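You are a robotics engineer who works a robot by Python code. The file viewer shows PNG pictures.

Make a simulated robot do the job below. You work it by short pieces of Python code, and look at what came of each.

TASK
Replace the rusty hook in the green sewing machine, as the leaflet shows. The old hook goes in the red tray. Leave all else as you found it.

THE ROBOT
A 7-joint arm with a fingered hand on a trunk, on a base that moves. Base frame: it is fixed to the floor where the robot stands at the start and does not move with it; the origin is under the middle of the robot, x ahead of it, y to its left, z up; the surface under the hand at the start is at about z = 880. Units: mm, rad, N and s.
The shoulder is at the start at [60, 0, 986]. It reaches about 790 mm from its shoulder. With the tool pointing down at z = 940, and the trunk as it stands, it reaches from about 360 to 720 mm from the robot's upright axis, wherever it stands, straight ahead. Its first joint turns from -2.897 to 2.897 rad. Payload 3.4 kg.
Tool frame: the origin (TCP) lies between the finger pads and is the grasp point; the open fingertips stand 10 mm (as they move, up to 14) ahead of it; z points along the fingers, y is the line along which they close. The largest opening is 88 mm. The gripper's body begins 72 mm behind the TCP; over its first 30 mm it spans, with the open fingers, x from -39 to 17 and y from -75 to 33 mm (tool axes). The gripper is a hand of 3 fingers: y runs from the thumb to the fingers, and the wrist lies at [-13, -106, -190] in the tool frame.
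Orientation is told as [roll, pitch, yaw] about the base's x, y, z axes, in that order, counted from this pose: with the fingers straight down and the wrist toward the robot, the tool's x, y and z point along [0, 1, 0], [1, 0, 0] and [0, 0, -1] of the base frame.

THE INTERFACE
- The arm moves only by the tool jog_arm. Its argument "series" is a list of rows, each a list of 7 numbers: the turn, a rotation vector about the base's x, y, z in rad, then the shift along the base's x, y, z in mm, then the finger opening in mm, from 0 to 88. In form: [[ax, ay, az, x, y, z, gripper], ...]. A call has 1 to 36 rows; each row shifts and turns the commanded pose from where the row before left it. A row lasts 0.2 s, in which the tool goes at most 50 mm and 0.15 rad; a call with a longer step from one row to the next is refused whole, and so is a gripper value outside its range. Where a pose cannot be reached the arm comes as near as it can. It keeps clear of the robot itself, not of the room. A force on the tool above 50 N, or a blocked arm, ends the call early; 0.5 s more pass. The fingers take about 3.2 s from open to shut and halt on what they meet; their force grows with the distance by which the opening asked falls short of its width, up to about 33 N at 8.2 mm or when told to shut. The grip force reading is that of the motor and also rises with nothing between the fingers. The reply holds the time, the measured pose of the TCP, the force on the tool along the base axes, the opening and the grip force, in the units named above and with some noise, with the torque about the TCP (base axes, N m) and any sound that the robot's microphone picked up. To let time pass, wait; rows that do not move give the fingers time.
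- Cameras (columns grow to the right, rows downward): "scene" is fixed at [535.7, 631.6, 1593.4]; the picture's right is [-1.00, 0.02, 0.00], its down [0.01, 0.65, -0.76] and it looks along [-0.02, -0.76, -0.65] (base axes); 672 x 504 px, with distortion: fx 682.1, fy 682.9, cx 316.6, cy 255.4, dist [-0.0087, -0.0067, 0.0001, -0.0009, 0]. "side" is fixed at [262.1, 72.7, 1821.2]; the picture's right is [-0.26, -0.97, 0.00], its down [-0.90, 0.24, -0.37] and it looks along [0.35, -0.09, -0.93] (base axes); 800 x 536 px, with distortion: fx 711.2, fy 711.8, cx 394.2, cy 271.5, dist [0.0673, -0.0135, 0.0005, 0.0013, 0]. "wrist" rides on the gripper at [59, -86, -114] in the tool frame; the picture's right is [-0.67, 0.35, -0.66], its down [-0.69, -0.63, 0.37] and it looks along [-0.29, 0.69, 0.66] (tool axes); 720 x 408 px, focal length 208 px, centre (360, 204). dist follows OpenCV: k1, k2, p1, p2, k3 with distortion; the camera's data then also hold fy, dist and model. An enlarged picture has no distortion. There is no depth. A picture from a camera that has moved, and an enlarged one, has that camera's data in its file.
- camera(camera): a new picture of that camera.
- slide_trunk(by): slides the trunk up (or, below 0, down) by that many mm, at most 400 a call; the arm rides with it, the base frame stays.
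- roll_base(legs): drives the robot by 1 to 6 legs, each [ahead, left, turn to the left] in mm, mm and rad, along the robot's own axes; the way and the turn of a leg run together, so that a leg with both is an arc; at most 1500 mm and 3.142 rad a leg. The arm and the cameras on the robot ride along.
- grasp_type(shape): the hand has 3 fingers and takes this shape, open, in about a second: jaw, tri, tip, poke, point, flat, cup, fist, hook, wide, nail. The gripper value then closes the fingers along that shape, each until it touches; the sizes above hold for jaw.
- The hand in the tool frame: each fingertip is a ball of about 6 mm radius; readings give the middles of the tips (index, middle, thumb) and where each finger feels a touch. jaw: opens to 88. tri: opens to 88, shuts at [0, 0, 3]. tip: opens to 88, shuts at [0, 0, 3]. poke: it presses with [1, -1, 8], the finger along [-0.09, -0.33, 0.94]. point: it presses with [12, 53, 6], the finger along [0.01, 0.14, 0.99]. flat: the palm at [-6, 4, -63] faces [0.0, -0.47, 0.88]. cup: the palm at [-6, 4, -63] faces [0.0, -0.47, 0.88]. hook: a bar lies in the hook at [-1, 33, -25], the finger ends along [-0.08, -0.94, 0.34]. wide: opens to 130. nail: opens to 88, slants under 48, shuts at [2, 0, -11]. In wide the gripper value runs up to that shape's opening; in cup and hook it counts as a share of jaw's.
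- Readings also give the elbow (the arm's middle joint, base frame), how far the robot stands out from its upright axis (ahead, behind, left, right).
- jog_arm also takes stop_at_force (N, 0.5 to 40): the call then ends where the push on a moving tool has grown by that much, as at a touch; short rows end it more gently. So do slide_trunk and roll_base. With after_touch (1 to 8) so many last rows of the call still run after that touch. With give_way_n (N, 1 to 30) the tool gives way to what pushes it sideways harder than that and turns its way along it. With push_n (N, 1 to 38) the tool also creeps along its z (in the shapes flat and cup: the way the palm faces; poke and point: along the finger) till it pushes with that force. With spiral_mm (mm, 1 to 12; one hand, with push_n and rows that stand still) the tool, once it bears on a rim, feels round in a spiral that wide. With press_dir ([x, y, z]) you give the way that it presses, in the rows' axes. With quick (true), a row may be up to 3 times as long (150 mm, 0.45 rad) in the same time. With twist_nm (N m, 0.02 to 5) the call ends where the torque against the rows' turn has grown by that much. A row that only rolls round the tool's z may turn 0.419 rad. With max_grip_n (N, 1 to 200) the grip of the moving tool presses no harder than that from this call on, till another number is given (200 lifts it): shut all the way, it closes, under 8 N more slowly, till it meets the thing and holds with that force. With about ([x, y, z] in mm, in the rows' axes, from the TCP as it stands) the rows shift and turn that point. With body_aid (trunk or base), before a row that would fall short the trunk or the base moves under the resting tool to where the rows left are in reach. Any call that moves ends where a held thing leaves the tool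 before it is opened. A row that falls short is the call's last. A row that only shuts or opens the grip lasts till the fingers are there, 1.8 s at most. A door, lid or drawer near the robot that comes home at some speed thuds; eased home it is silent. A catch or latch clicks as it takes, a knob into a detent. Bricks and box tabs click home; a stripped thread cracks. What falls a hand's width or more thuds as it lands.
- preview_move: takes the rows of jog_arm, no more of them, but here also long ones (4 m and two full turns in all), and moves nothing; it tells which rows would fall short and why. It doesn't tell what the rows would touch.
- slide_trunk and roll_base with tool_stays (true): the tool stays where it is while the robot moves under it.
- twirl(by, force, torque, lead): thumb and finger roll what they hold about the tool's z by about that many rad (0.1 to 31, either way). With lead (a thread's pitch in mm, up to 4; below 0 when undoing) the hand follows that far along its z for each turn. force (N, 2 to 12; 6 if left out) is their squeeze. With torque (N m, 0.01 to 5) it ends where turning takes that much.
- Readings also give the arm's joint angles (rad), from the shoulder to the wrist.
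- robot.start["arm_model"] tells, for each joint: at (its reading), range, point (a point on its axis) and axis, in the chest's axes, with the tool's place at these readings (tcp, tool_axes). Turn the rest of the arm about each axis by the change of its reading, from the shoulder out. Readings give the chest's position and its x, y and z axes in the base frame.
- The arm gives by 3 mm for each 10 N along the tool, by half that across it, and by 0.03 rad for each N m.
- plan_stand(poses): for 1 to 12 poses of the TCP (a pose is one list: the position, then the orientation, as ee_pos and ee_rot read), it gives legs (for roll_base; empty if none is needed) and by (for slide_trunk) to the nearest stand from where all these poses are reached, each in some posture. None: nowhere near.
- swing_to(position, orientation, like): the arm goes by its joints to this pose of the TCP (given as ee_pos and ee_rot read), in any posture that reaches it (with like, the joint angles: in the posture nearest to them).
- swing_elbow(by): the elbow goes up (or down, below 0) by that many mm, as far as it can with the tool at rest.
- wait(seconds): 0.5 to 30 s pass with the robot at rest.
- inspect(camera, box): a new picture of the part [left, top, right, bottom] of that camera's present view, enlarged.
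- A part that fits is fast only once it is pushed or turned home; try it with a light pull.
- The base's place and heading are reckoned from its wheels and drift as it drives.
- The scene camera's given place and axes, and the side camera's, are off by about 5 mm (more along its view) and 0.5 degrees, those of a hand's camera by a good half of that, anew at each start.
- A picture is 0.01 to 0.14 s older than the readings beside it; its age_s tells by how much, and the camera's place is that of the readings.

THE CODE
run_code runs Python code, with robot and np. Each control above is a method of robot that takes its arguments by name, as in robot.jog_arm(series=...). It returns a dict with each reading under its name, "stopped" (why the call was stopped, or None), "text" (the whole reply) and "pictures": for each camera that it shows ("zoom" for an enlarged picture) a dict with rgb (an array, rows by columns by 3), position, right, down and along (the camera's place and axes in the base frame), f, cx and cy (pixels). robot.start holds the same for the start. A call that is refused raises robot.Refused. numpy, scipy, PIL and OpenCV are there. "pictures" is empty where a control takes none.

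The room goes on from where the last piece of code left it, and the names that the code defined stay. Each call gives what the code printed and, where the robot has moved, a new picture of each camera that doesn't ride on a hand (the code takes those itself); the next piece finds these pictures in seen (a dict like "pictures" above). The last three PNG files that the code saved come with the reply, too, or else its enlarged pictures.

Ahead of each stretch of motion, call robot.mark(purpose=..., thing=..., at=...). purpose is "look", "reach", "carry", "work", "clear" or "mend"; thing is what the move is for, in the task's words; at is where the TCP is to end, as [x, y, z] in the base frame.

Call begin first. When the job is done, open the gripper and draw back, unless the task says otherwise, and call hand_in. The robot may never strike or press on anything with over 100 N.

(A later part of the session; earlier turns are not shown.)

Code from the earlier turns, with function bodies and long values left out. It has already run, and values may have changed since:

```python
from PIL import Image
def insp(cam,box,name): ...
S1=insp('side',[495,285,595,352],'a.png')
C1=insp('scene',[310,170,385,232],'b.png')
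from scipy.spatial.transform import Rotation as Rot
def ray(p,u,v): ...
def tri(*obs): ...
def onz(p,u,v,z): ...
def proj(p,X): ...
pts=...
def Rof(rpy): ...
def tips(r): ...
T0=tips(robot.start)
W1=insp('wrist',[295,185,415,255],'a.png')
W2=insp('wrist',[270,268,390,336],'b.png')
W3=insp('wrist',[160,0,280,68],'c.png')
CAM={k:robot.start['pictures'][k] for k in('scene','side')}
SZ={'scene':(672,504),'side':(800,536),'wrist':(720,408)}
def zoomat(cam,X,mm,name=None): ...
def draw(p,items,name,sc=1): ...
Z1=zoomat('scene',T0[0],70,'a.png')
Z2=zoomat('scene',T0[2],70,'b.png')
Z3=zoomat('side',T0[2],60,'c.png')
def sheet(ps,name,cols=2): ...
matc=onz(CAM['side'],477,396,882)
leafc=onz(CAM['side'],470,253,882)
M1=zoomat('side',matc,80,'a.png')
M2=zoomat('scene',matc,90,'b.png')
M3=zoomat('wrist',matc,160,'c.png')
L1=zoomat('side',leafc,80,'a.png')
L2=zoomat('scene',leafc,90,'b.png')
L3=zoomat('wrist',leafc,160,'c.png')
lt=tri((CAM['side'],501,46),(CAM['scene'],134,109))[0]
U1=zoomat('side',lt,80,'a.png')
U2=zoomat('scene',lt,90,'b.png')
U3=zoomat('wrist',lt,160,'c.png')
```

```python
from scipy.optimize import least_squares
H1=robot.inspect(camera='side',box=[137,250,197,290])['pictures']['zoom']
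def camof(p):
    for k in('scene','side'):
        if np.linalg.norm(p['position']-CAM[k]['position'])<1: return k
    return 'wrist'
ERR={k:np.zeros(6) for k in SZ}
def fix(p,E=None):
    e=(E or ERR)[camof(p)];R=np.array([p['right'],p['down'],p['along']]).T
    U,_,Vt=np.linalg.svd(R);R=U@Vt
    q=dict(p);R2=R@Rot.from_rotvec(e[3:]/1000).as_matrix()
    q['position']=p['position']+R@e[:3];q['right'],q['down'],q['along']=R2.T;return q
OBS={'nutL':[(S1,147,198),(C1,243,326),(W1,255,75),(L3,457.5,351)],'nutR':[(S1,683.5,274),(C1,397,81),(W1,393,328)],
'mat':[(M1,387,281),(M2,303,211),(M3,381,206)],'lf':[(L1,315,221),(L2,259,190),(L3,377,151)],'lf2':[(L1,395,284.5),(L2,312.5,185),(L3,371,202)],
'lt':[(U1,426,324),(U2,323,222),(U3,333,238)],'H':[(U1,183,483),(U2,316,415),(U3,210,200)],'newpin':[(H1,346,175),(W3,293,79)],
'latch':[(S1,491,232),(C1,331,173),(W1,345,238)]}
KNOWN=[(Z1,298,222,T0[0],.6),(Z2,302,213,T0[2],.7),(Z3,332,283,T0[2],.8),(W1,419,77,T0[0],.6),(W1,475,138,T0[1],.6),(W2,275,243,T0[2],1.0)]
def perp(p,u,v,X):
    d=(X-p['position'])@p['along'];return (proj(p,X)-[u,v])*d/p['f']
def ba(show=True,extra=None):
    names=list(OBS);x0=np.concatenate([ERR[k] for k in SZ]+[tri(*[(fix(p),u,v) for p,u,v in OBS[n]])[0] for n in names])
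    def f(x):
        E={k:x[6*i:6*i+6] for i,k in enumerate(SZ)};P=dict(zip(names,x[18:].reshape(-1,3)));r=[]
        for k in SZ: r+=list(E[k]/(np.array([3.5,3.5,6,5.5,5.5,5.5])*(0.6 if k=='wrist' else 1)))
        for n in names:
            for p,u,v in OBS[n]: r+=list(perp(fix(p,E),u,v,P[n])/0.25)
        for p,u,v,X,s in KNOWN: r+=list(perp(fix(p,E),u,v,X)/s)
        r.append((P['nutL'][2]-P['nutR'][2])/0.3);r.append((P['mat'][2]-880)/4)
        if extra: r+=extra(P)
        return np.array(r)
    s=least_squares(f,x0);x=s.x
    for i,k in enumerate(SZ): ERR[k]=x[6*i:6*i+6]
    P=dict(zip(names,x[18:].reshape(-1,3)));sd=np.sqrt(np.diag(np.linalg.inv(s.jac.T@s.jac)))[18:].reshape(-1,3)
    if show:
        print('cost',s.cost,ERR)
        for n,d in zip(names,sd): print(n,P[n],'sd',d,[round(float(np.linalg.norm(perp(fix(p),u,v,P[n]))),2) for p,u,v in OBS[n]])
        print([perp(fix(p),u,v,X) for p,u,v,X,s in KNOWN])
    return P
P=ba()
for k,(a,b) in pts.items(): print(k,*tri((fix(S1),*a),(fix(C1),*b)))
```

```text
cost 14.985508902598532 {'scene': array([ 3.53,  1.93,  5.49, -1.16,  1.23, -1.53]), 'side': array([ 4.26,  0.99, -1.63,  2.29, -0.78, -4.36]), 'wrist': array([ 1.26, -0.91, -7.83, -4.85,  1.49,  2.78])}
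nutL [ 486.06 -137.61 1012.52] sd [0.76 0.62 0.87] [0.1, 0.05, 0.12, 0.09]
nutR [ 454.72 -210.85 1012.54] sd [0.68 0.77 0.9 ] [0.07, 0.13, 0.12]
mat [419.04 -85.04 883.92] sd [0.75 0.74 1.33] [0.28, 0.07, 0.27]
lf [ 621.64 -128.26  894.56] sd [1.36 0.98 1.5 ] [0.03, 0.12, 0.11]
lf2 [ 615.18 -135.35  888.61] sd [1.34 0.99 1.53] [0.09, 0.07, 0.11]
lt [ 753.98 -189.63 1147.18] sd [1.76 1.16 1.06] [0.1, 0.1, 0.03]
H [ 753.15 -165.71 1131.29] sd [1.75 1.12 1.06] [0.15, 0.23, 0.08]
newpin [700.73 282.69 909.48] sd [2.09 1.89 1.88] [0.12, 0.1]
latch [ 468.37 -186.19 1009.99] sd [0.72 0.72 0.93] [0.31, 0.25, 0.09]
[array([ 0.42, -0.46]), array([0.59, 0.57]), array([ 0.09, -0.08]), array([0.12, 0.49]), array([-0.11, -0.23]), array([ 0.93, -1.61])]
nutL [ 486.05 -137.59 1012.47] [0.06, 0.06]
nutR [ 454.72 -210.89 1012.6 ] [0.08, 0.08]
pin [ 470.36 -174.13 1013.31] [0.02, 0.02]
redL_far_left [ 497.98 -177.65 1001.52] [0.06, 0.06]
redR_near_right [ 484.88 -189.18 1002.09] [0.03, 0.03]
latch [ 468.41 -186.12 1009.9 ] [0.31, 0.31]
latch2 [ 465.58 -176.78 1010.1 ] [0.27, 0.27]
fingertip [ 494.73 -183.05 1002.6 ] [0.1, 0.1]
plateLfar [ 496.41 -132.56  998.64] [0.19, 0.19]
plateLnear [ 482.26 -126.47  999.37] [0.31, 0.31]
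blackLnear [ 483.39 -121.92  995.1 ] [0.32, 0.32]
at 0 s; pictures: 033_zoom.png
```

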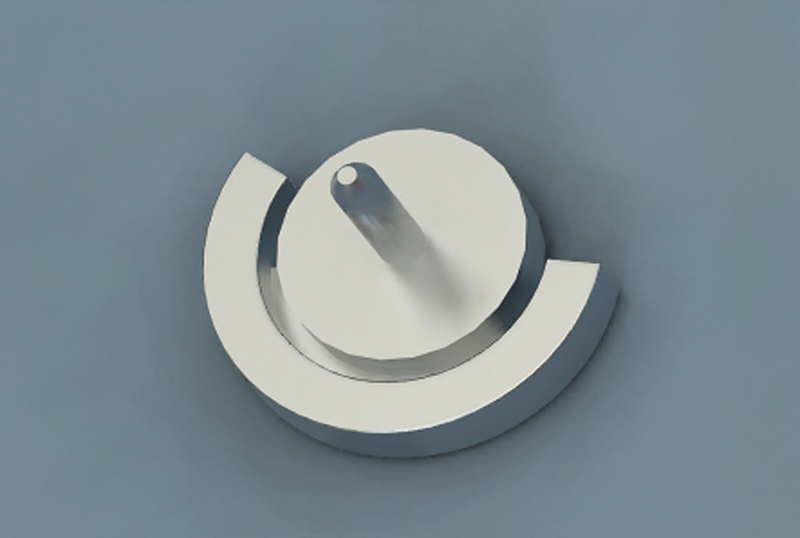

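```python
def frame():
    global O,bv,av,YAW
    O=(P['nutL']+P['nutR'])/2;bv=P['nutL']-P['nutR'];bv[2]=0;bv/=np.linalg.norm(bv);av=np.array([bv[1],-bv[0],0]);YAW=np.arctan2(av[1],av[0])
frame();print(O,av,YAW)
def loc(X): d=X-O;return np.array([d@av,d@bv,X[2]])
def W(a,b,z): X=O+a*av+b*bv;X[2]=z;return X
s=fix(S1);c=fix(C1)
print('ring outer',[loc(onz(s,u,v,999)) for u,v in[(390,442),(214,280),(580,260),(400,87)]])
print('ring inner',[loc(onz(s,u,v,999)) for u,v in[(290,255),(506,275),(395,367)]])
print('case top',[loc(onz(s,u,v,1009)) for u,v in[(324,243),(495,250),(410,163),(405,328)]])
print('case top c',[loc(onz(c,u,v,1009)) for u,v in[(250,217),(393,217),(322,259),(322,174)]])
print('nut',[loc(onz(s,u,v,1012.5)) for u,v in[(84,190),(210,207),(156,140),(138,259)]])
print('finger',[loc(onz(s,u,v,1002.6)) for u,v in[(403,95),(425,97),(400,163),(421,164)]])
print('red',[loc(onz(s,u,v,1002)) for u,v in[(362,86),(387,88),(383,135),(440,96),(466,98),(438,143)]])
def vert(p,Xtop,u,v):
    o,d=ray(p,u,v);t=((Xtop-o)[:2]@d[:2])/(d[:2]@d[:2]);return (o+t*d)[2]
Xb=onz(c,259,461,995);print('black bottom',vert(c,Xb,258,494));Xp=onz(c,265,425,999);print('plate bottom',vert(c,Xp,265,446))
Xn=onz(c,243,359,1012.5);print('nut body bottom',vert(c,Xn,243,401))
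sd=fix(CAM['side']);sc=fix(CAM['scene'])
print('bed',[loc(onz(sd,u,v,988)) for u,v in[(502,290),(494,342),(676,313),(700,368),(780,375)]])
print('tray',[tri((sd,*a),(sc,*b))[0] for a,b in[((292,263),(203,411)),((355,268),(234,355)),((346,352),(316,378)),((277,346),(292,436))]])
print('knob',tri((sd,751,320),(sc,375,120)),tri((sd,748,262),(sc,333,111)),tri((sd,548,199),(sc,243,182)))
h=fix(H1);pc=P['newpin']
for z in(889,890,891): print(z,[onz(h,u,v,z)-pc for u,v in[(402,244),(246,152),(286,179),(599,264),(548,259),(380,433),(204,260),(277,250)]])
print(robot.plan_stand(poses=[[*W(0,0,1006),0,0,YAW],[*W(0,0,1006),0,0,YAW+.9],[*W(0,0,1006),0,0,YAW-.9],[*W(0,-150,1000),0,0,YAW]])['text'])
for yw in(-1.5,-1,-.5,0,.5,1,1.5,2): print(yw,robot.plan_stand(poses=[[*pc,0,0,yw]])['text'].replace('\n',' '))
for yw in(-2.5,-2,-1.5,-1,.5,1,1.5,2): print(yw,robot.plan_stand(poses=[[*W(0,0,1006),0,0,yw]])['text'].replace('\n',' '))
```

```text
[ 470.39 -174.23 1012.53] [ 0.92 -0.39  0.  ] -0.4043523551556072
ring outer [array([-28.08,  -1.06, 999.  ]), array([ -6.74,  27.03, 999.  ]), array([  4.68, -27.33, 999.  ]), array([ 28.33,   1.55, 999.  ])]
ring inner [array([ -1.08,  16.02, 999.  ]), array([  0.63, -16.44, 999.  ]), array([-16.32,  -0.95, 999.  ])]
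case top [array([  -1.95,   12.66, 1009.  ]), array([   0.78,  -12.65, 1009.  ]), array([  12.58,    0.87, 1009.  ]), array([ -13.39,   -0.25, 1009.  ])]
case top c [array([  11.77,    4.94, 1009.  ]), array([ -11.74,   -4.58, 1009.  ]), array([  -4.37,   11.97, 1009.  ]), array([   4.43,  -12.2 , 1009.  ])]
nut [array([  -0.25,   49.25, 1012.5 ]), array([  -0.1 ,   30.44, 1012.5 ]), array([   9.23,   39.33, 1012.5 ]), array([  -9.81,   40.32, 1012.5 ])]
finger [array([  25.71,    1.61, 1002.6 ]), array([  25.89,   -1.72, 1002.6 ]), array([  14.74,    1.27, 1002.6 ]), array([  15.05,   -1.88, 1002.6 ])]
red [array([  26.46,    7.79, 1002.  ]), array([  26.71,    4.  , 1002.  ]), array([  19.06,    4.04, 1002.  ]), array([  26.63,   -4.06, 1002.  ]), array([  26.9,   -8. , 1002. ]), array([  19.02,   -4.29, 1002.  ])]
black bottom 987.7441890193869
plate bottom 994.4142344607313
nut body bottom 1003.4645584253977
bed [array([ 32.29,  52.66, 988.  ]), array([-35.95,  55.98, 988.  ]), array([  34.39, -158.71,  988.  ]), array([ -30.35, -186.32,  988.  ]), array([ -24.36, -276.49,  988.  ])]
tray [array([660.81, 112.42, 894.79]), array([628.01,  28.85, 902.16]), array([518.09,  67.45, 897.53]), array([548.77, 154.95, 898.87])]
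knob (array([ 406.97, -408.64, 1000.76]), [0.07, 0.07]) (array([ 477.13, -436.42, 1002.88]), [1.04, 1.04]) (array([ 623.09, -232.16,  996.5 ]), [0.18, 0.18])
889 [array([  0.75,   0.13, -20.48]), array([ 15.23,  14.51, -20.48]), array([ 11.12,  10.87, -20.48]), array([ -6.66, -19.46, -20.48]), array([ -4.76, -14.39, -20.48]), array([-19.72,   5.26, -20.48]), array([  4.15,  20.38, -20.48]), array([  3.36,  12.85, -20.48])]
890 [array([  0.28,  -0.1 , -19.48]), array([ 14.74,  14.27, -19.48]), array([ 10.64,  10.63, -19.48]), array([ -7.12, -19.67, -19.48]), array([ -5.23, -14.6 , -19.48]), array([-20.17,   5.03, -19.48]), array([  3.68,  20.13, -19.48]), array([  2.88,  12.61, -19.48])]
891 [array([ -0.19,  -0.33, -18.48]), array([ 14.25,  14.02, -18.48]), array([ 10.15,  10.38, -18.48]), array([ -7.59, -19.88, -18.48]), array([ -5.7 , -14.82, -18.48]), array([-20.63,   4.79, -18.48]), array([  3.2 ,  19.88, -18.48]), array([  2.41,  12.37, -18.48])]
legs: []
by: 0.0
-1.5 legs: [[225.0, 225.0, 0.0]] by: 0.0
-1 legs: [[225.0, 150.0, 0.0]] by: 0.0
-0.5 legs: [[150.0, 150.0, 0.0]] by: 0.0
0 legs: [[150.0, 75.0, 0.0]] by: 0.0
0.5 legs: [[150.0, 75.0, 0.0]] by: 0.0
1 legs: [[150.0, 150.0, 0.0]] by: 0.0
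1.5 legs: [[225.0, 75.0, 0.0]] by: 0.0
2 legs: [[300.0, 150.0, 0.0]] by: 0.0
-2.5 legs: [[75.0, 0.0, 0.0]] by: 100.0
-2 legs: [] by: 100.0
-1.5 legs: [] by: 0.0
-1 legs: [] by: 0.0
0.5 legs: [] by: 0.0
1 legs: [[75.0, 0.0, 0.0]] by: 0.0
1.5 legs: [[75.0, -75.0, 0.0]] by: 0.0
2 legs: [[75.0, -75.0, 0.0]] by: 100.0
at 0 s; pictures: scene, side
```

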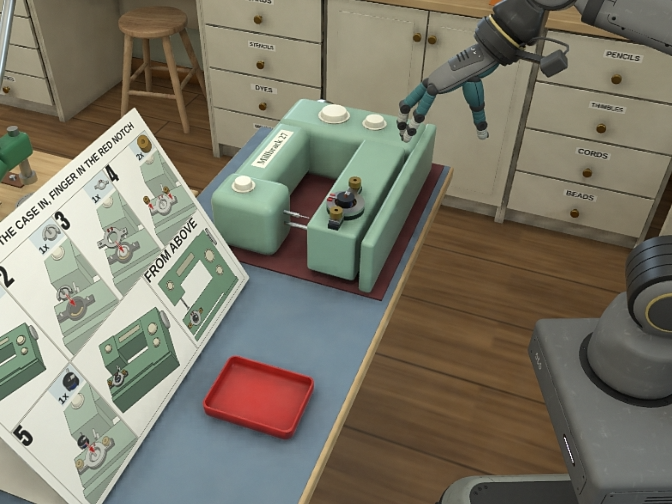

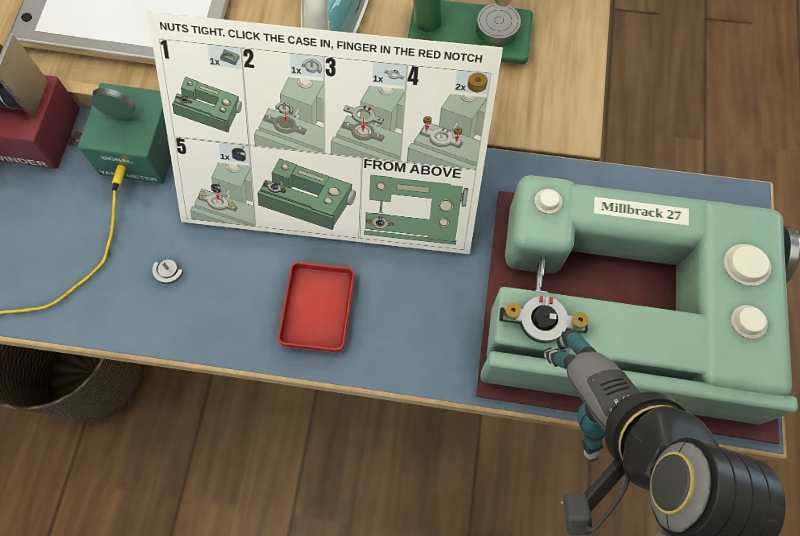

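```python
w0=fix(robot.start['pictures']['wrist'])
print('basket',[onz(sd,u,v,0) for u,v in[(140,375),(100,405),(60,410)]],[onz(sd,u,v,300) for u,v in[(100,370),(50,402),(0,398)]])
print('basket w',[onz(w0,u,v,0) for u,v in[(150,130),(110,120)]],[onz(w0,u,v,300) for u,v in[(63,35),(100,70),(145,78)]])
print('base w',[onz(w0,u,v,250) for u,v in[(60,288),(165,335),(170,360)]], 'base scene',[onz(sc,u,v,250) for u,v in[(440,500),(465,477)]])
print('platform',[onz(sc,533,322,z) for z in(650,750,800)],[onz(sc,580,500,z) for z in(650,750,800)])
print('table edge',[onz(sd,u,v,883) for u,v in[(0,342),(400,396),(780,455)]])
poses=[[*W(0,0,1006),0,0,YAW],[*W(0,0,1006),0,0,YAW+.9],[*W(0,0,1006),0,0,YAW-.9],[*W(0,-180,995),0,0,YAW],[*W(0,0,1006),0,0,-2.1],[*W(0,0,1060),0,0,-2.1],[*pc,0,0,.9],[590,90,910,0,0,0],[*W(0,40,1006),0,0,YAW],[*W(0,40,1060),0,0,YAW]]
print(robot.plan_stand(poses=poses)['text'])
AM=robot.start['arm_model'];QA=np.array(AM['at']);RNG=np.array(AM['range'])
def fk(q):
    R=np.eye(3);t=np.zeros(3);js=[]
    for i in range(7):
        a=np.array(AM['axis'][i]);p=np.array(AM['point'][i]);js.append((R@p+t,R@a))
        Ri=Rot.from_rotvec(a/np.linalg.norm(a)*(q[i]-QA[i])).as_matrix();t=t+R@(p-Ri@p);R=R@Ri
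    return R@np.array(AM['tcp'])+t,R@np.array(AM['tool_axes']).T,js
def ik(X,Rt,chest,q0):
    def f(q):
        p,R,_=fk(q);return np.concatenate([(p+chest-X),300*Rot.from_matrix(R@Rt.T).as_rotvec(),0.5*(q-q0)])
    s=least_squares(f,np.clip(q0,RNG[:,0]+.06,RNG[:,1]-.06),bounds=(RNG[:,0]+.05,RNG[:,1]-.05));return s.x,np.linalg.norm(s.fun[:6])
for st in[(100,100),(130,120),(150,150),(150,75)]:
    print(st)
    for ps in poses:
        q,e=ik(np.array(ps[:3]),Rof(ps[3:]),np.array([*st,986.7]),QA);print('  ',np.array(ps)[[0,1,2,5]],q,round(e,2))
```

```text
basket [array([843.53, 594.35,   0.  ]), array([792.09, 700.13,   0.  ]), array([805.28, 797.03,   0.  ])] [array([780.34, 588.8 , 300.  ]), array([737.9 , 695.85, 300.  ]), array([773.46, 794.72, 300.  ])]
basket w [array([858.51, 592.34,   0.  ]), array([773.95, 693.05,   0.  ])] [array([784.4 , 826.62, 300.  ]), array([772.99, 686.86, 300.  ]), array([874.64, 627.14, 300.  ])]
base w [array([224.9 , 159.12, 250.  ]), array([ 239.8, -131.9,  250. ]), array([ 195.71, -195.13,  250.  ])] base scene [array([ 249.47, -124.43,  250.  ]), array([ 186.03, -177.49,  250.  ])]
platform [array([  98.82, -259.83,  650.  ]), array([ 144.99, -165.14,  750.  ]), array([ 168.08, -117.79,  800.  ])] [array([124.36, 105.89, 650.  ]), array([167.81, 161.61, 750.  ]), array([189.54, 189.47, 800.  ])]
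table edge [array([653.54, 513.02, 883.  ]), array([445.15,  11.95, 883.  ]), array([ 255.47, -433.86,  883.  ])]
legs: [[150.0, 75.0, 0.0]]
by: 0.0
(100, 100)
   [ 470.39 -174.23 1006.     -0.4 ] [ 0.44 -0.09 -0.41  1.94  0.35  0.73 -0.64] 0.0
   [ 470.39 -174.23 1006.      0.5 ] [-1.13 -0.86 -1.51  1.57 -0.33  1.23 -0.98] 0.0
   [ 470.39 -174.23 1006.     -1.3 ] [ 0.42 -0.08 -0.15  1.93 -0.57  0.86  1.02] 0.0
   [ 399.57 -339.71  995.     -0.4 ] [ 0.97  0.37 -0.36  1.45  0.73  1.02 -1.17] 0.0
   [ 470.39 -174.23 1006.     -2.1 ] [ 0.03  0.22 -0.5   1.62 -0.55  1.38  1.7 ] 0.0
   [ 470.39 -174.23 1060.     -2.1 ] [ 0.05  0.2  -0.48  1.45 -0.55  1.52  1.61] 0.0
   [700.73 282.69 909.48   0.9 ] [-0.07  0.67  0.18  1.24  0.43  0.77 -0.95] 0.0
   [590  90 910   0] [ 0.03  0.05 -0.04  2.11  0.13  0.33 -0.18] 0.0
   [ 486.13 -137.45 1006.     -0.4 ] [ 0.41 -0.15 -0.31  2.    0.23  0.68 -0.46] 0.0
   [ 486.13 -137.45 1060.     -0.4 ] [ 0.41 -0.17 -0.3   1.84  0.18  0.85 -0.39] 0.0
(130, 120)
   [ 470.39 -174.23 1006.     -0.4 ] [ 0.47 -0.11 -0.48  1.95  0.4   0.77 -0.77] 0.0
   [ 470.39 -174.23 1006.      0.5 ] [-1.05 -0.88 -1.49  1.56 -0.34  1.28 -1.04] 0.0
   [ 470.39 -174.23 1006.     -1.3 ] [ 0.53 -0.13 -0.14  1.98 -0.53  0.81  0.91] 0.0
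   [ 399.57 -339.71  995.     -0.4 ] [ 1.07  0.41 -0.35  1.38  0.76  1.08 -1.23] 0.0
   [ 470.39 -174.23 1006.     -2.1 ] [ 0.15  0.14 -0.44  1.69 -0.6   1.33  1.67] 0.0
   [ 470.39 -174.23 1060.     -2.1 ] [ 0.17  0.13 -0.42  1.54 -0.6   1.47  1.57] 0.0
   [700.73 282.69 909.48   0.9 ] [-0.    0.54  0.21  1.45  0.48  0.72 -1.04] 0.0
   [590  90 910   0] [ 0.12 -0.05 -0.02  2.23  0.26  0.33 -0.36] 0.0
   [ 486.13 -137.45 1006.     -0.4 ] [ 0.43 -0.18 -0.39  2.02  0.29  0.72 -0.6 ] 0.0
   [ 486.13 -137.45 1060.     -0.4 ] [ 0.44 -0.2  -0.37  1.86  0.23  0.88 -0.51] 0.0
(150, 150)
   [ 470.39 -174.23 1006.     -0.4 ] [ 0.54 -0.04 -0.52  1.88  0.5   0.83 -0.93] 0.0
   [ 470.39 -174.23 1006.      0.5 ] [ 0.92  0.32 -0.29  1.47  0.73  1.49 -1.8 ] 0.0
   [ 470.39 -174.23 1006.     -1.3 ] [ 0.56 -0.11 -0.22  1.96 -0.48  0.77  0.78] 0.0
   [ 399.57 -339.71  995.     -0.4 ] [ 1.19  0.52 -0.3   1.22  0.76  1.15 -1.24] 0.0
   [ 470.39 -174.23 1006.     -2.1 ] [ 0.19  0.15 -0.49  1.69 -0.6   1.27  1.59] 0.0
   [ 470.39 -174.23 1060.     -2.1 ] [ 0.22  0.13 -0.47  1.53 -0.59  1.41  1.49] 0.0
   [700.73 282.69 909.48   0.9 ] [ 0.07  0.45  0.22  1.59  0.56  0.71 -1.15] 0.0
   [590  90 910   0] [ 0.15 -0.1  -0.1   2.28  0.42  0.36 -0.6 ] 0.0
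   [ 486.13 -137.45 1006.     -0.4 ] [ 0.46 -0.14 -0.48  1.98  0.38  0.76 -0.75] 0.0
   [ 486.13 -137.45 1060.     -0.4 ] [ 0.46 -0.16 -0.46  1.82  0.31  0.92 -0.65] 0.0
(150, 75)
   [ 470.39 -174.23 1006.     -0.4 ] [ 0.46 -0.31 -0.41  2.12  0.24  0.74 -0.62] 0.0
   [ 470.39 -174.23 1006.      0.5 ] [-0.8  -0.71 -1.4   1.79 -0.12  1.19 -1.13] 0.0
   [ 470.39 -174.23 1006.     -1.3 ] [ 0.72 -0.3   0.1   2.14 -0.5   0.84  0.94] 0.0
   [ 399.57 -339.71  995.     -0.4 ] [ 0.93  0.22 -0.48  1.64  0.75  1.03 -1.29] 0.0
   [ 470.39 -174.23 1006.     -2.1 ] [ 0.29 -0.02 -0.17  1.87 -0.66  1.39  1.79] 0.0
   [ 470.39 -174.23 1060.     -2.1 ] [ 0.31 -0.04 -0.15  1.71 -0.65  1.53  1.69] 0.0
   [700.73 282.69 909.48   0.9 ] [-0.09  0.5   0.22  1.51  0.44  0.65 -0.93] 0.0
   [590  90 910   0] [ 0.19 -0.14  0.2   2.31  0.07  0.32 -0.05] 0.0
   [ 486.13 -137.45 1006.     -0.4 ] [ 0.47 -0.37 -0.28  2.19  0.17  0.71 -0.45] 0.0
   [ 486.13 -137.45 1060.     -0.4 ] [ 0.47 -0.38 -0.26  2.02  0.14  0.88 -0.39] 0.0
at 0 s; pictures: scene, side
```

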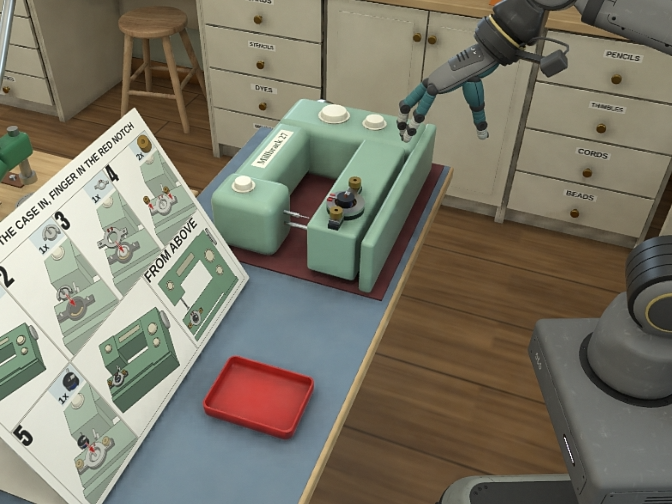

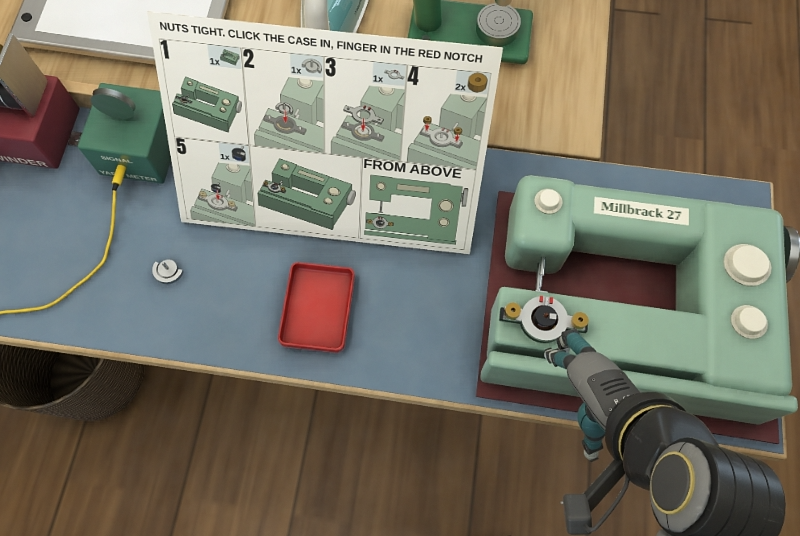

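```python
LAST=robot.start
def show(r):
    global LAST
    LAST=r;print(r['text']);return r
robot.mark(purpose='reach',thing='bobbin case',at=[459,-32,1135])
r=show(robot.roll_base(legs=[[110,100,0]]))
r=show(robot.grasp_type(shape='tip'))
```

```text
clock: 1.2
ee_pos: [461.8, -27.3, 1133.5]
ee_rot: [-0.002, 0.002, -0.001]
force: [0.5, 0.8, -0.2]
torque: [-0.04, 0.04, -0.02]
finger_gap: 87.5
gripper_force: 0.0
shape: jaw
fingertips: [[4.9, 48.5, 1.6], [-9.0, 49.9, 2.8], [-0.3, -49.8, 1.4]]
joint angles: [0.307, -0.4, -0.241, 1.792, 0.25, 1.185, -0.586]
elbow: [98.5, 116.1, 1239.1]
trunk travel left (down, up): [-459.0, 131.0]
robot x, y, heading: [107.7, 103.2, 0.003]
stands out: [418.0, 265.0, 276.0, 277.0]
chest position: [108.2, 105.4, 985.9]
chest axes: [[1.0, 0.0019, -0.0019], [-0.0019, 1.0, -0.003], [0.0019, 0.003, 1.0]]
clock: 2.1
ee_pos: [459.0, -29.2, 1134.8]
ee_rot: [0.0, -0.001, 0.003]
force: [-0.1, -0.6, 0.6]
torque: [0.0, 0.02, 0.02]
finger_gap: 87.0
gripper_force: 0.1
shape: tip
fingertips: [[0.2, 48.8, 1.9], [-6.7, -2.7, -38.3], [-0.3, -49.8, 1.4]]
joint angles: [0.307, -0.4, -0.241, 1.794, 0.25, 1.185, -0.585]
elbow: [100.0, 117.7, 1239.9]
trunk travel left (down, up): [-459.0, 131.0]
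robot x, y, heading: [108.1, 103.7, 0.003]
stands out: [407.0, 264.0, 276.0, 277.0]
chest position: [107.9, 102.9, 986.7]
chest axes: [[1.0, 0.0018, 0.0008], [-0.0018, 1.0, -0.0004], [-0.0008, 0.0004, 1.0]]
at 2 s; pictures: scene, side
```

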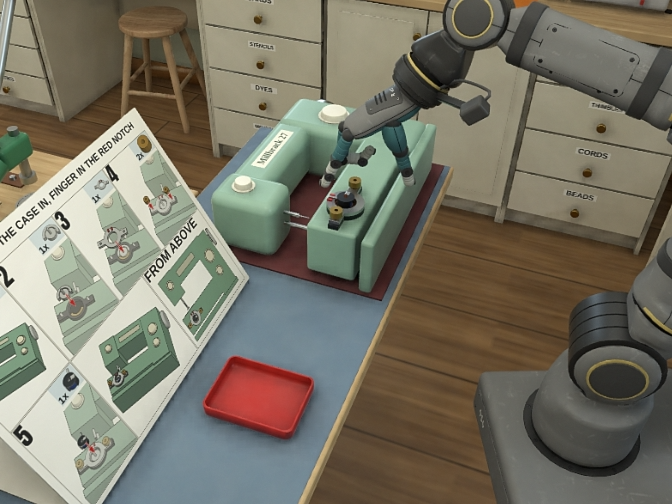

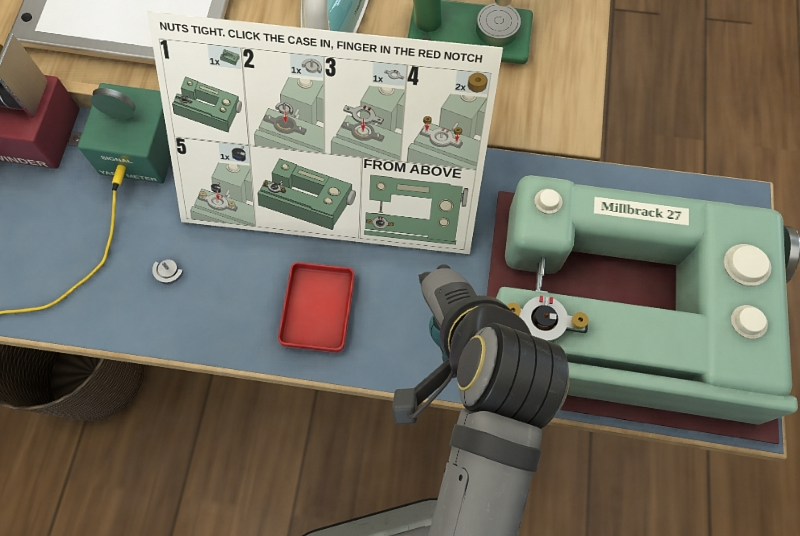

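```python
r=robot.camera(camera='wrist');print({k:v for k,v in r.items() if k not in('pictures',)});print({a:b for a,b in r['pictures']['wrist'].items() if a!='rgb'})
T1=tips(LAST)
A1=zoomat('scene',T1[0],70);A2=zoomat('scene',T1[2],70);sheet([A1,A2],'a.png')
A3=zoomat('wrist',O,140);A4=zoomat('wrist',P['lf'],140);A5=zoomat('wrist',P['lt'],160);A6=zoomat('wrist',P['newpin'],170);sheet([A3,A4,A5,A6],'b.png')
A7=zoomat('wrist',T1[0],60);A8=zoomat('wrist',T1[2],60);A9=zoomat('wrist',P['mat'],140);sheet([A7,A8,A9,r['pictures']['wrist']],'c.png')
print(proj(fix(A1),T1[0]),proj(fix(A2),T1[2]),proj(fix(A7),T1[0]),proj(fix(A8),T1[2]))
```

```text
{'stopped': None, 'text': 'taken', 'taken': ''}
{'position': array([ 372.9,   30.8, 1248.6]), 'right': array([ 0.35, -0.67,  0.66]), 'down': array([-0.63, -0.69, -0.37]), 'along': array([ 0.7 , -0.29, -0.66]), 'f': 207.7, 'cx': 360.0, 'cy': 204.0, 'age_s': 0.054}
[294.28 219.04] [301.96 224.01] [335.39 203.89] [363.74 160.99]
at 2 s; pictures: a.png, b.png, c.png
```

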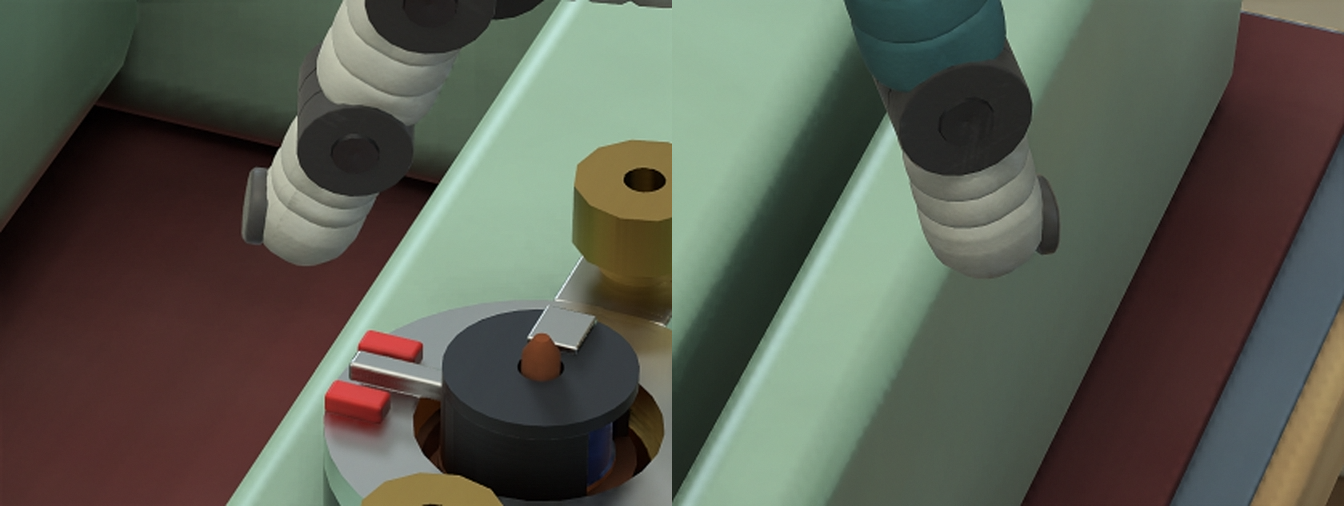

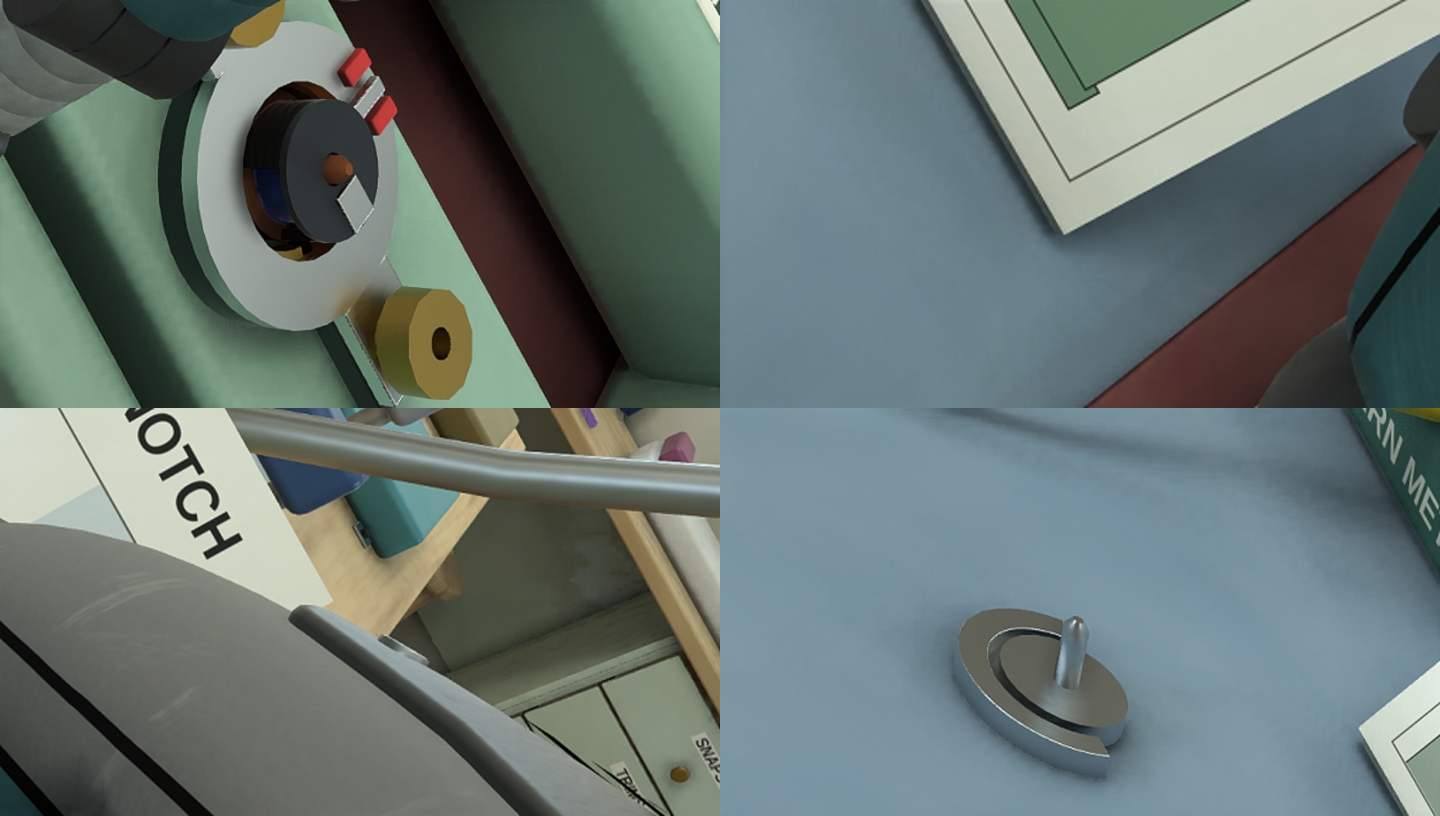

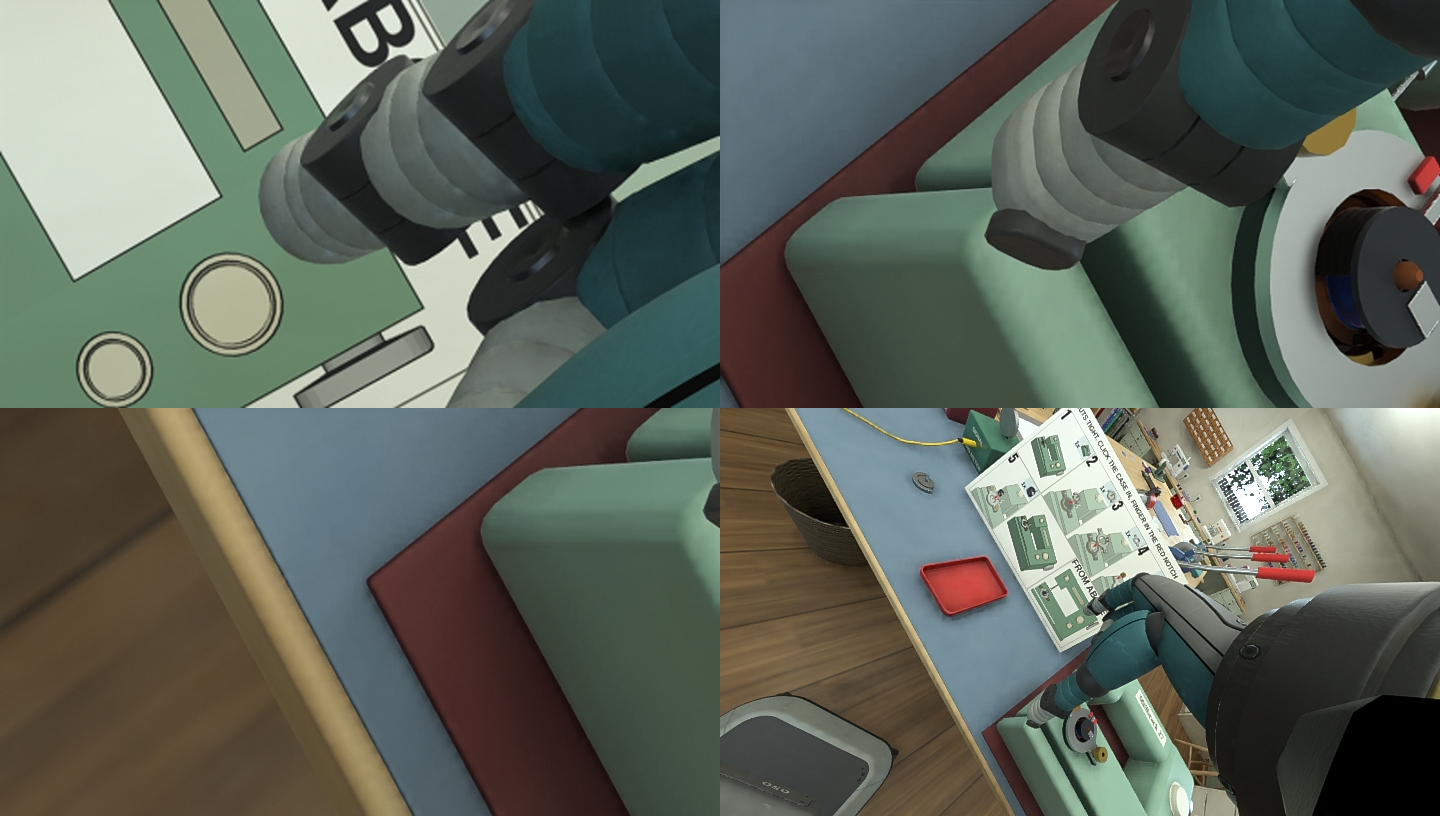

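```python
W0pos=robot.start['pictures']['wrist']['position']
ERR['G']=np.zeros(3)
def Gap(X,g,vec=False):
    Rg=Rot.from_rotvec([0,0,g[2]/1000]).as_matrix();c0=np.array([108,103,0.])
    return Rg@X if vec else Rg@(X-c0)+c0+[g[0],g[1],0]
def fix(p,E=None):
    E=E or ERR;k=camof(p);e=E[k];R=np.array([p['right'],p['down'],p['along']]).T
    U,_,Vt=np.linalg.svd(R);R=U@Vt
    q=dict(p);R2=R@Rot.from_rotvec(e[3:]/1000).as_matrix();pos=p['position']+R@e[:3]
    if k!='wrist' or np.linalg.norm(p['position']-W0pos)<2: pos=Gap(pos,E['G']);R2=Gap(R2,E['G'],True)
    q['position']=pos;q['right'],q['down'],q['along']=R2.T;return q
KNOWN=[(*k,True) for k in KNOWN[:5]]
KNOWN+=[(A1,310,216,T1[0],.6,False),(A2,308,217,T1[2],.7,False),(A7,319,204,T1[0],.6,False),(A8,345,168,T1[2],1.2,False)]
OBS['nutR'].append((A3,441.5,344));OBS['latch'].append((A3,375,208));OBS['lf'].append((A4,350,181));OBS['lf2'].append((A4,345,234));OBS['H'].append((A5,208,152));OBS['lt'].append((A5,333,193));OBS['newpin'].append((A6,356,211));OBS['mat'].append((A9,366,173))
OBS['pin']=[(S1,415,234),(C1,323,196),(W1,326,204),(A3,349,171)]
def ba(show=True,extra=None):
    names=list(OBS);x0=np.concatenate([ERR[k] for k in SZ]+[ERR['G']]+[tri(*[(fix(p),u,v) for p,u,v in OBS[n]])[0] for n in names])
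    def un(x):
        E={k:x[6*i:6*i+6] for i,k in enumerate(SZ)};E['G']=x[18:21];return E,dict(zip(names,x[21:].reshape(-1,3)))
    def f(x):
        E,P=un(x);r=list(E['G']/[4,4,6]);ca={}
        def fx(p):
            if id(p) not in ca: ca[id(p)]=fix(p,E)
            return ca[id(p)]
        for k in SZ: r+=list(E[k]/(np.array([4,4,8,6,6,6])*(0.6 if k=='wrist' else 1)))
        for n in names:
            for p,u,v in OBS[n]:
                sg=0.2 if camof(p)!='wrist' else 0.2+0.0008*np.linalg.norm(P[n]-p['position'])
                r+=list(perp(fx(p),u,v,P[n])/sg)
        for p,u,v,X,s,old in KNOWN: r+=list(perp(fx(p),u,v,Gap(X,E['G']) if old else X)/s)
        r.append((P['nutL'][2]-P['nutR'][2])/0.3);r.append((P['mat'][2]-880)/4)
        if extra: r+=extra(P)
        return np.array(r)
    s=least_squares(f,x0);E,P=un(s.x);ERR.update(E)
    sd=np.sqrt(np.diag(np.linalg.inv(s.jac.T@s.jac)))[21:].reshape(-1,3)
    if show:
        print('cost',s.cost,ERR)
        for n,d in zip(names,sd): print(n,P[n],'sd',d,[round(float(np.linalg.norm(perp(fix(p),u,v,P[n]))),2) for p,u,v in OBS[n]])
        print([perp(fix(p),u,v,Gap(X,E['G']) if old else X) for p,u,v,X,s,old in KNOWN])
    return P
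P=ba();frame();print(O,YAW)
GRIP=88
def path(wps,v=40,w=0.14,start=None,ease=True):
    # wps: (pos, rpy or yaw, opening); rows along a rounded polyline
    p0=np.array(LAST['ee_pos'],float) if start is None else np.array(start[0],float)
    Rs=[Rot.from_euler('xyz',LAST['ee_rot'] if start is None else start[1])];ps=[p0];gs=[GRIP];ts=[0]
    for p,o,g in wps:
        R=Rot.from_euler('xyz',[0,0,o] if np.isscalar(o) else o)
        ts.append(ts[-1]+max(np.linalg.norm(p-ps[-1])/v,(R*Rs[-1].inv()).magnitude()/w,abs(g-gs[-1])/7,1e-3));ps.append(np.array(p,float));Rs.append(R);gs.append(g)
    T=ts[-1];wt=np.ones(int(np.ceil(T+(1 if ease and T>1 else 0))))
    if ease and len(wt)>2: wt[0]=wt[-1]=.5
    tt=np.concatenate([[0],np.cumsum(wt)/wt.sum()*T]);tt[-1]=T
    from scipy.spatial.transform import Slerp
    RR=Slerp(ts,Rot.concatenate(Rs))(np.clip(tt,0,T));PP=np.array([np.interp(tt,ts,np.array(ps)[:,i]) for i in range(3)]).T;GG=np.interp(tt,ts,gs)
    return [[*map(float,(RR[i+1]*RR[i].inv()).as_rotvec()),*map(float,PP[i+1]-PP[i]),float(GG[i+1])] for i in range(len(tt)-1)]
def brief(r):
    global LAST
    LAST=r;skip=('elbow','trunk','robot x','stands','chest','shape')
    print(' | '.join(l for l in r['text'].split('\n') if not l.startswith(skip)));print();return r
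def jog(rows,**k):
    global GRIP
    r=robot.jog_arm(series=[[float(x) for x in w] for w in rows],**k);GRIP=rows[-1][6];return brief(r)
def still(n,g=None): return [[0,0,0,0,0,0,GRIP if g is None else g]]*n
YC=YAW-0.98
rows=path([(W(0,0,1035),YC,36)]);print(len(rows),robot.preview_move(series=rows)['text'])
robot.mark(purpose='reach',thing='bobbin case',at=list(W(0,0,1008)))
r=jog(rows+still(1,36))
```

```text
cost 19.41707242496531 {'scene': array([ 2.27,  1.42,  2.74, -1.64,  1.6 ,  0.69]), 'side': array([ 5.22,  1.84, -4.28,  4.28, -2.35, -3.78]), 'wrist': array([ 1.73, -0.38, -7.5 , -2.14,  1.62,  3.49]), 'G': array([0.23, 1.32, 1.47])}
nutL [ 487.29 -135.87 1012.62] sd [0.51 0.85 0.86] [0.11, 0.07, 0.25, 0.12]
nutR [ 455.89 -209.34 1012.64] sd [0.6  1.12 0.89] [0.06, 0.07, 0.33, 0.33]
mat [420.23 -83.18 883.4 ] sd [0.6  0.9  1.35] [0.22, 0.07, 0.8, 0.12]
lf [ 623.41 -126.14  894.77] sd [1.   1.03 1.51] [0.06, 0.07, 0.14, 0.16]
lf2 [ 616.97 -133.18  889.04] sd [0.99 1.05 1.53] [0.04, 0.04, 0.24, 0.29]
lt [ 755.7  -187.78 1148.28] sd [1.45 1.22 0.96] [0.1, 0.11, 0.54, 0.49]
H [ 754.87 -163.78 1132.39] sd [1.42 1.15 0.95] [0.16, 0.21, 0.63, 0.15]
newpin [702.38 286.11 909.93] sd [1.86 1.56 2.02] [0.06, 0.25, 0.34]
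latch [ 469.61 -184.48 1010.21] sd [0.56 1.03 0.92] [0.26, 0.3, 0.05, 0.17]
pin [ 471.49 -172.7  1013.36] sd [0.54 0.98 0.89] [0.18, 0.09, 0.63, 0.41]
[array([ 0.66, -0.16]), array([0.51, 0.67]), array([-0.27, -0.21]), array([-0.37,  0.46]), array([-0.57, -0.23]), array([-0.53, -0.38]), array([-0.03, -0.09]), array([ 0.93, -0.02]), array([ 1.14, -0.56])]
[ 471.59 -172.61 1012.63] -0.4039416294949184
11 every row is in reach
fingertips at the last pose, as now bent (base frame): [[482.0, -221.0, 1032.0], [465.0, -171.0, 1072.0], [464.0, -124.0, 1033.0]]
clock: 5.1 | ee_pos: [472.7, -172.4, 1035.2] | ee_rot: [-0.001, -0.002, -1.387] | force: [0.2, -0.1, -0.4] | torque: [0.03, -0.01, 0.02] | finger_gap: 35.0 | gripper_force: 0.1 | fingertips: [[0.1, 22.2, 3.0], [-7.0, -2.9, -39.1], [-0.3, -23.9, 1.9]] | joint angles: [0.784, -0.087, 0.204, 1.845, -0.536, 0.977, 1.025] | joints allow a turn about the tool's z of: [1.396, -2.793]
at 5 s; pictures: scene, side
```

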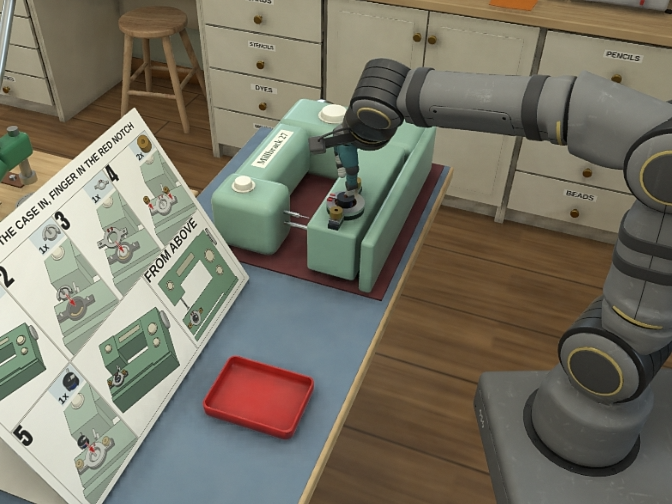

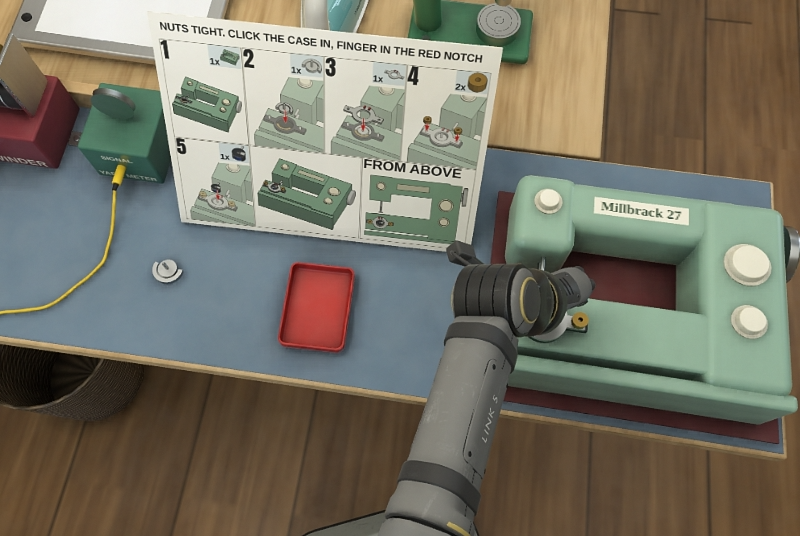

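```python
T2=tips(LAST)
B1=zoomat('wrist',W(0,0,1018),150,'a.png');B2=zoomat('scene',W(0,0,1022),100,'b.png')
B3=zoomat('wrist',P['lf'],140);B4=zoomat('wrist',P['mat'],140);B5=zoomat('wrist',P['lt'],160);sheet([B3,B4,B5],'c.png')
for n in('nutL','nutR','pin','latch'): print(n,proj(fix(B1),P[n]))
print(proj(fix(B1),T2[0]),proj(fix(B1),T2[2]),proj(fix(B2),T2[0]),proj(fix(B2),T2[2]))
```

```text
Traceback (most recent call last):
  File "code17", line 3, in <module>
    B3=zoomat('wrist',P['lf'],140);B4=zoomat('wrist',P['mat'],140);B5=zoomat('wrist',P['lt'],160);sheet([B3,B4,B5],'c.png')
                                                                      ~~~~~~^^^^^^^^^^^^^^^^^^^^^
  File "code7", line 8, in zoomat
    r=robot.inspect(camera=cam,box=[int(round(x)) for x in(u-w,v-h,u+w,v+h)]);q=r['pictures']['zoom'];q['cam']=cam
Refused: -42 is not a number from 0 to 720
at 5 s; pictures: a.png, b.png
```

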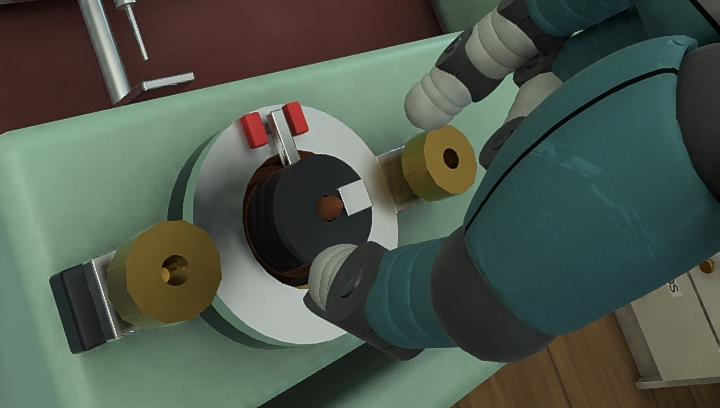

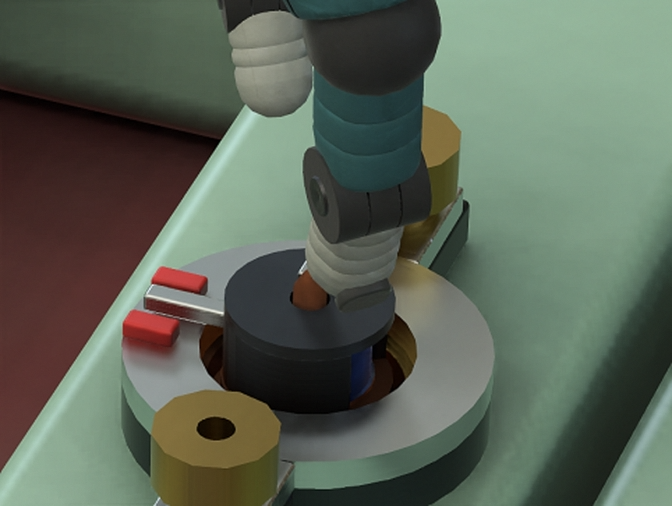

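```python
for n in('nutL','nutR','pin','latch'): print(n,proj(fix(B1),P[n]))
print(proj(fix(B1),T2[0]),proj(fix(B1),T2[2]),proj(fix(B2),T2[0]),proj(fix(B2),T2[2]))
OBS['nutL'].append((B1,175,270.5));OBS['nutR'].append((B1,451,158.5));OBS['pin'].append((B1,339,204));OBS['latch'].append((B1,362,179))
KNOWN+=[(B1,430,106,T2[0],.6,False),(B2,274,79,T2[0],.6,False),(B2,352,262,T2[2],.8,False)]
P=ba();frame();print(O,YAW)
draw(fix(B1),[(T2[0],5.6),(T2[2],6.7)],'a.png',2);draw(fix(B2),[(T2[0],5.6),(T2[2],6.7)],'b.png',2);Image.fromarray(B3['rgb']).save('c.png');print(proj(fix(B3),P['lf']))
```

```text
nutL [179.84 268.34]
nutR [455.93 157.5 ]
pin [343.81 202.82]
latch [368.26 179.55]
[430.04 103.81] [347.42 276.02] [270.94  86.59] [348.22 256.65]
cost 25.562057637473526 {'scene': array([ 4.39, -0.19,  2.8 , -3.81, -0.78, -0.84]), 'side': array([ 6.41,  1.21, -3.79,  3.61, -4.11, -4.09]), 'wrist': array([ 2.36, -0.42, -6.88, -1.35, -0.89,  4.06]), 'G': array([0.39, 1.35, 1.5 ])}
nutL [ 487.75 -135.57 1012.29] sd [0.26 0.41 0.6 ] [0.07, 0.07, 0.39, 0.24, 0.22]
nutR [ 456.53 -209.01 1012.17] sd [0.31 0.54 0.62] [0.12, 0.1, 0.31, 0.33, 0.37]
mat [420.64 -82.73 883.26] sd [0.49 0.47 0.91] [0.2, 0.05, 0.85, 0.12]
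lf [ 623.9  -125.55  894.22] sd [0.64 0.73 1.13] [0.07, 0.08, 0.25, 0.09]
lf2 [ 617.48 -132.59  888.47] sd [0.63 0.74 1.15] [0.05, 0.05, 0.21, 0.23]
lt [ 756.3  -187.49 1147.6 ] sd [1.   1.07 0.85] [0.1, 0.08, 0.56, 0.38]
H [ 755.42 -163.46 1131.76] sd [1.   1.01 0.85] [0.16, 0.22, 0.63, 0.22]
newpin [702.3  286.61 910.4 ] sd [1.77 1.39 1.67] [0.06, 0.28, 0.31]
latch [ 470.28 -184.26 1009.63] sd [0.28 0.51 0.65] [0.19, 0.35, 0.15, 0.22, 0.45]
pin [ 472.04 -172.38 1012.96] sd [0.27 0.48 0.63] [0.16, 0.08, 0.62, 0.4, 0.1]
[array([ 0.94, -0.38]), array([0.95, 0.54]), array([-0.13,  0.2 ]), array([-0.51,  0.64]), array([-0.66, -0.02]), array([-0.45, -0.54]), array([ 0.12, -0.13]), array([0.81, 0.17]), array([ 0.74, -0.1 ]), array([-0.17, -0.26]), array([0.15, 0.58]), array([-0.06, -1.22])]
[ 472.14 -172.29 1012.23] -0.401909134054751
[381.15 214.5 ]
at 5 s; pictures: a.png, b.png, c.png
```

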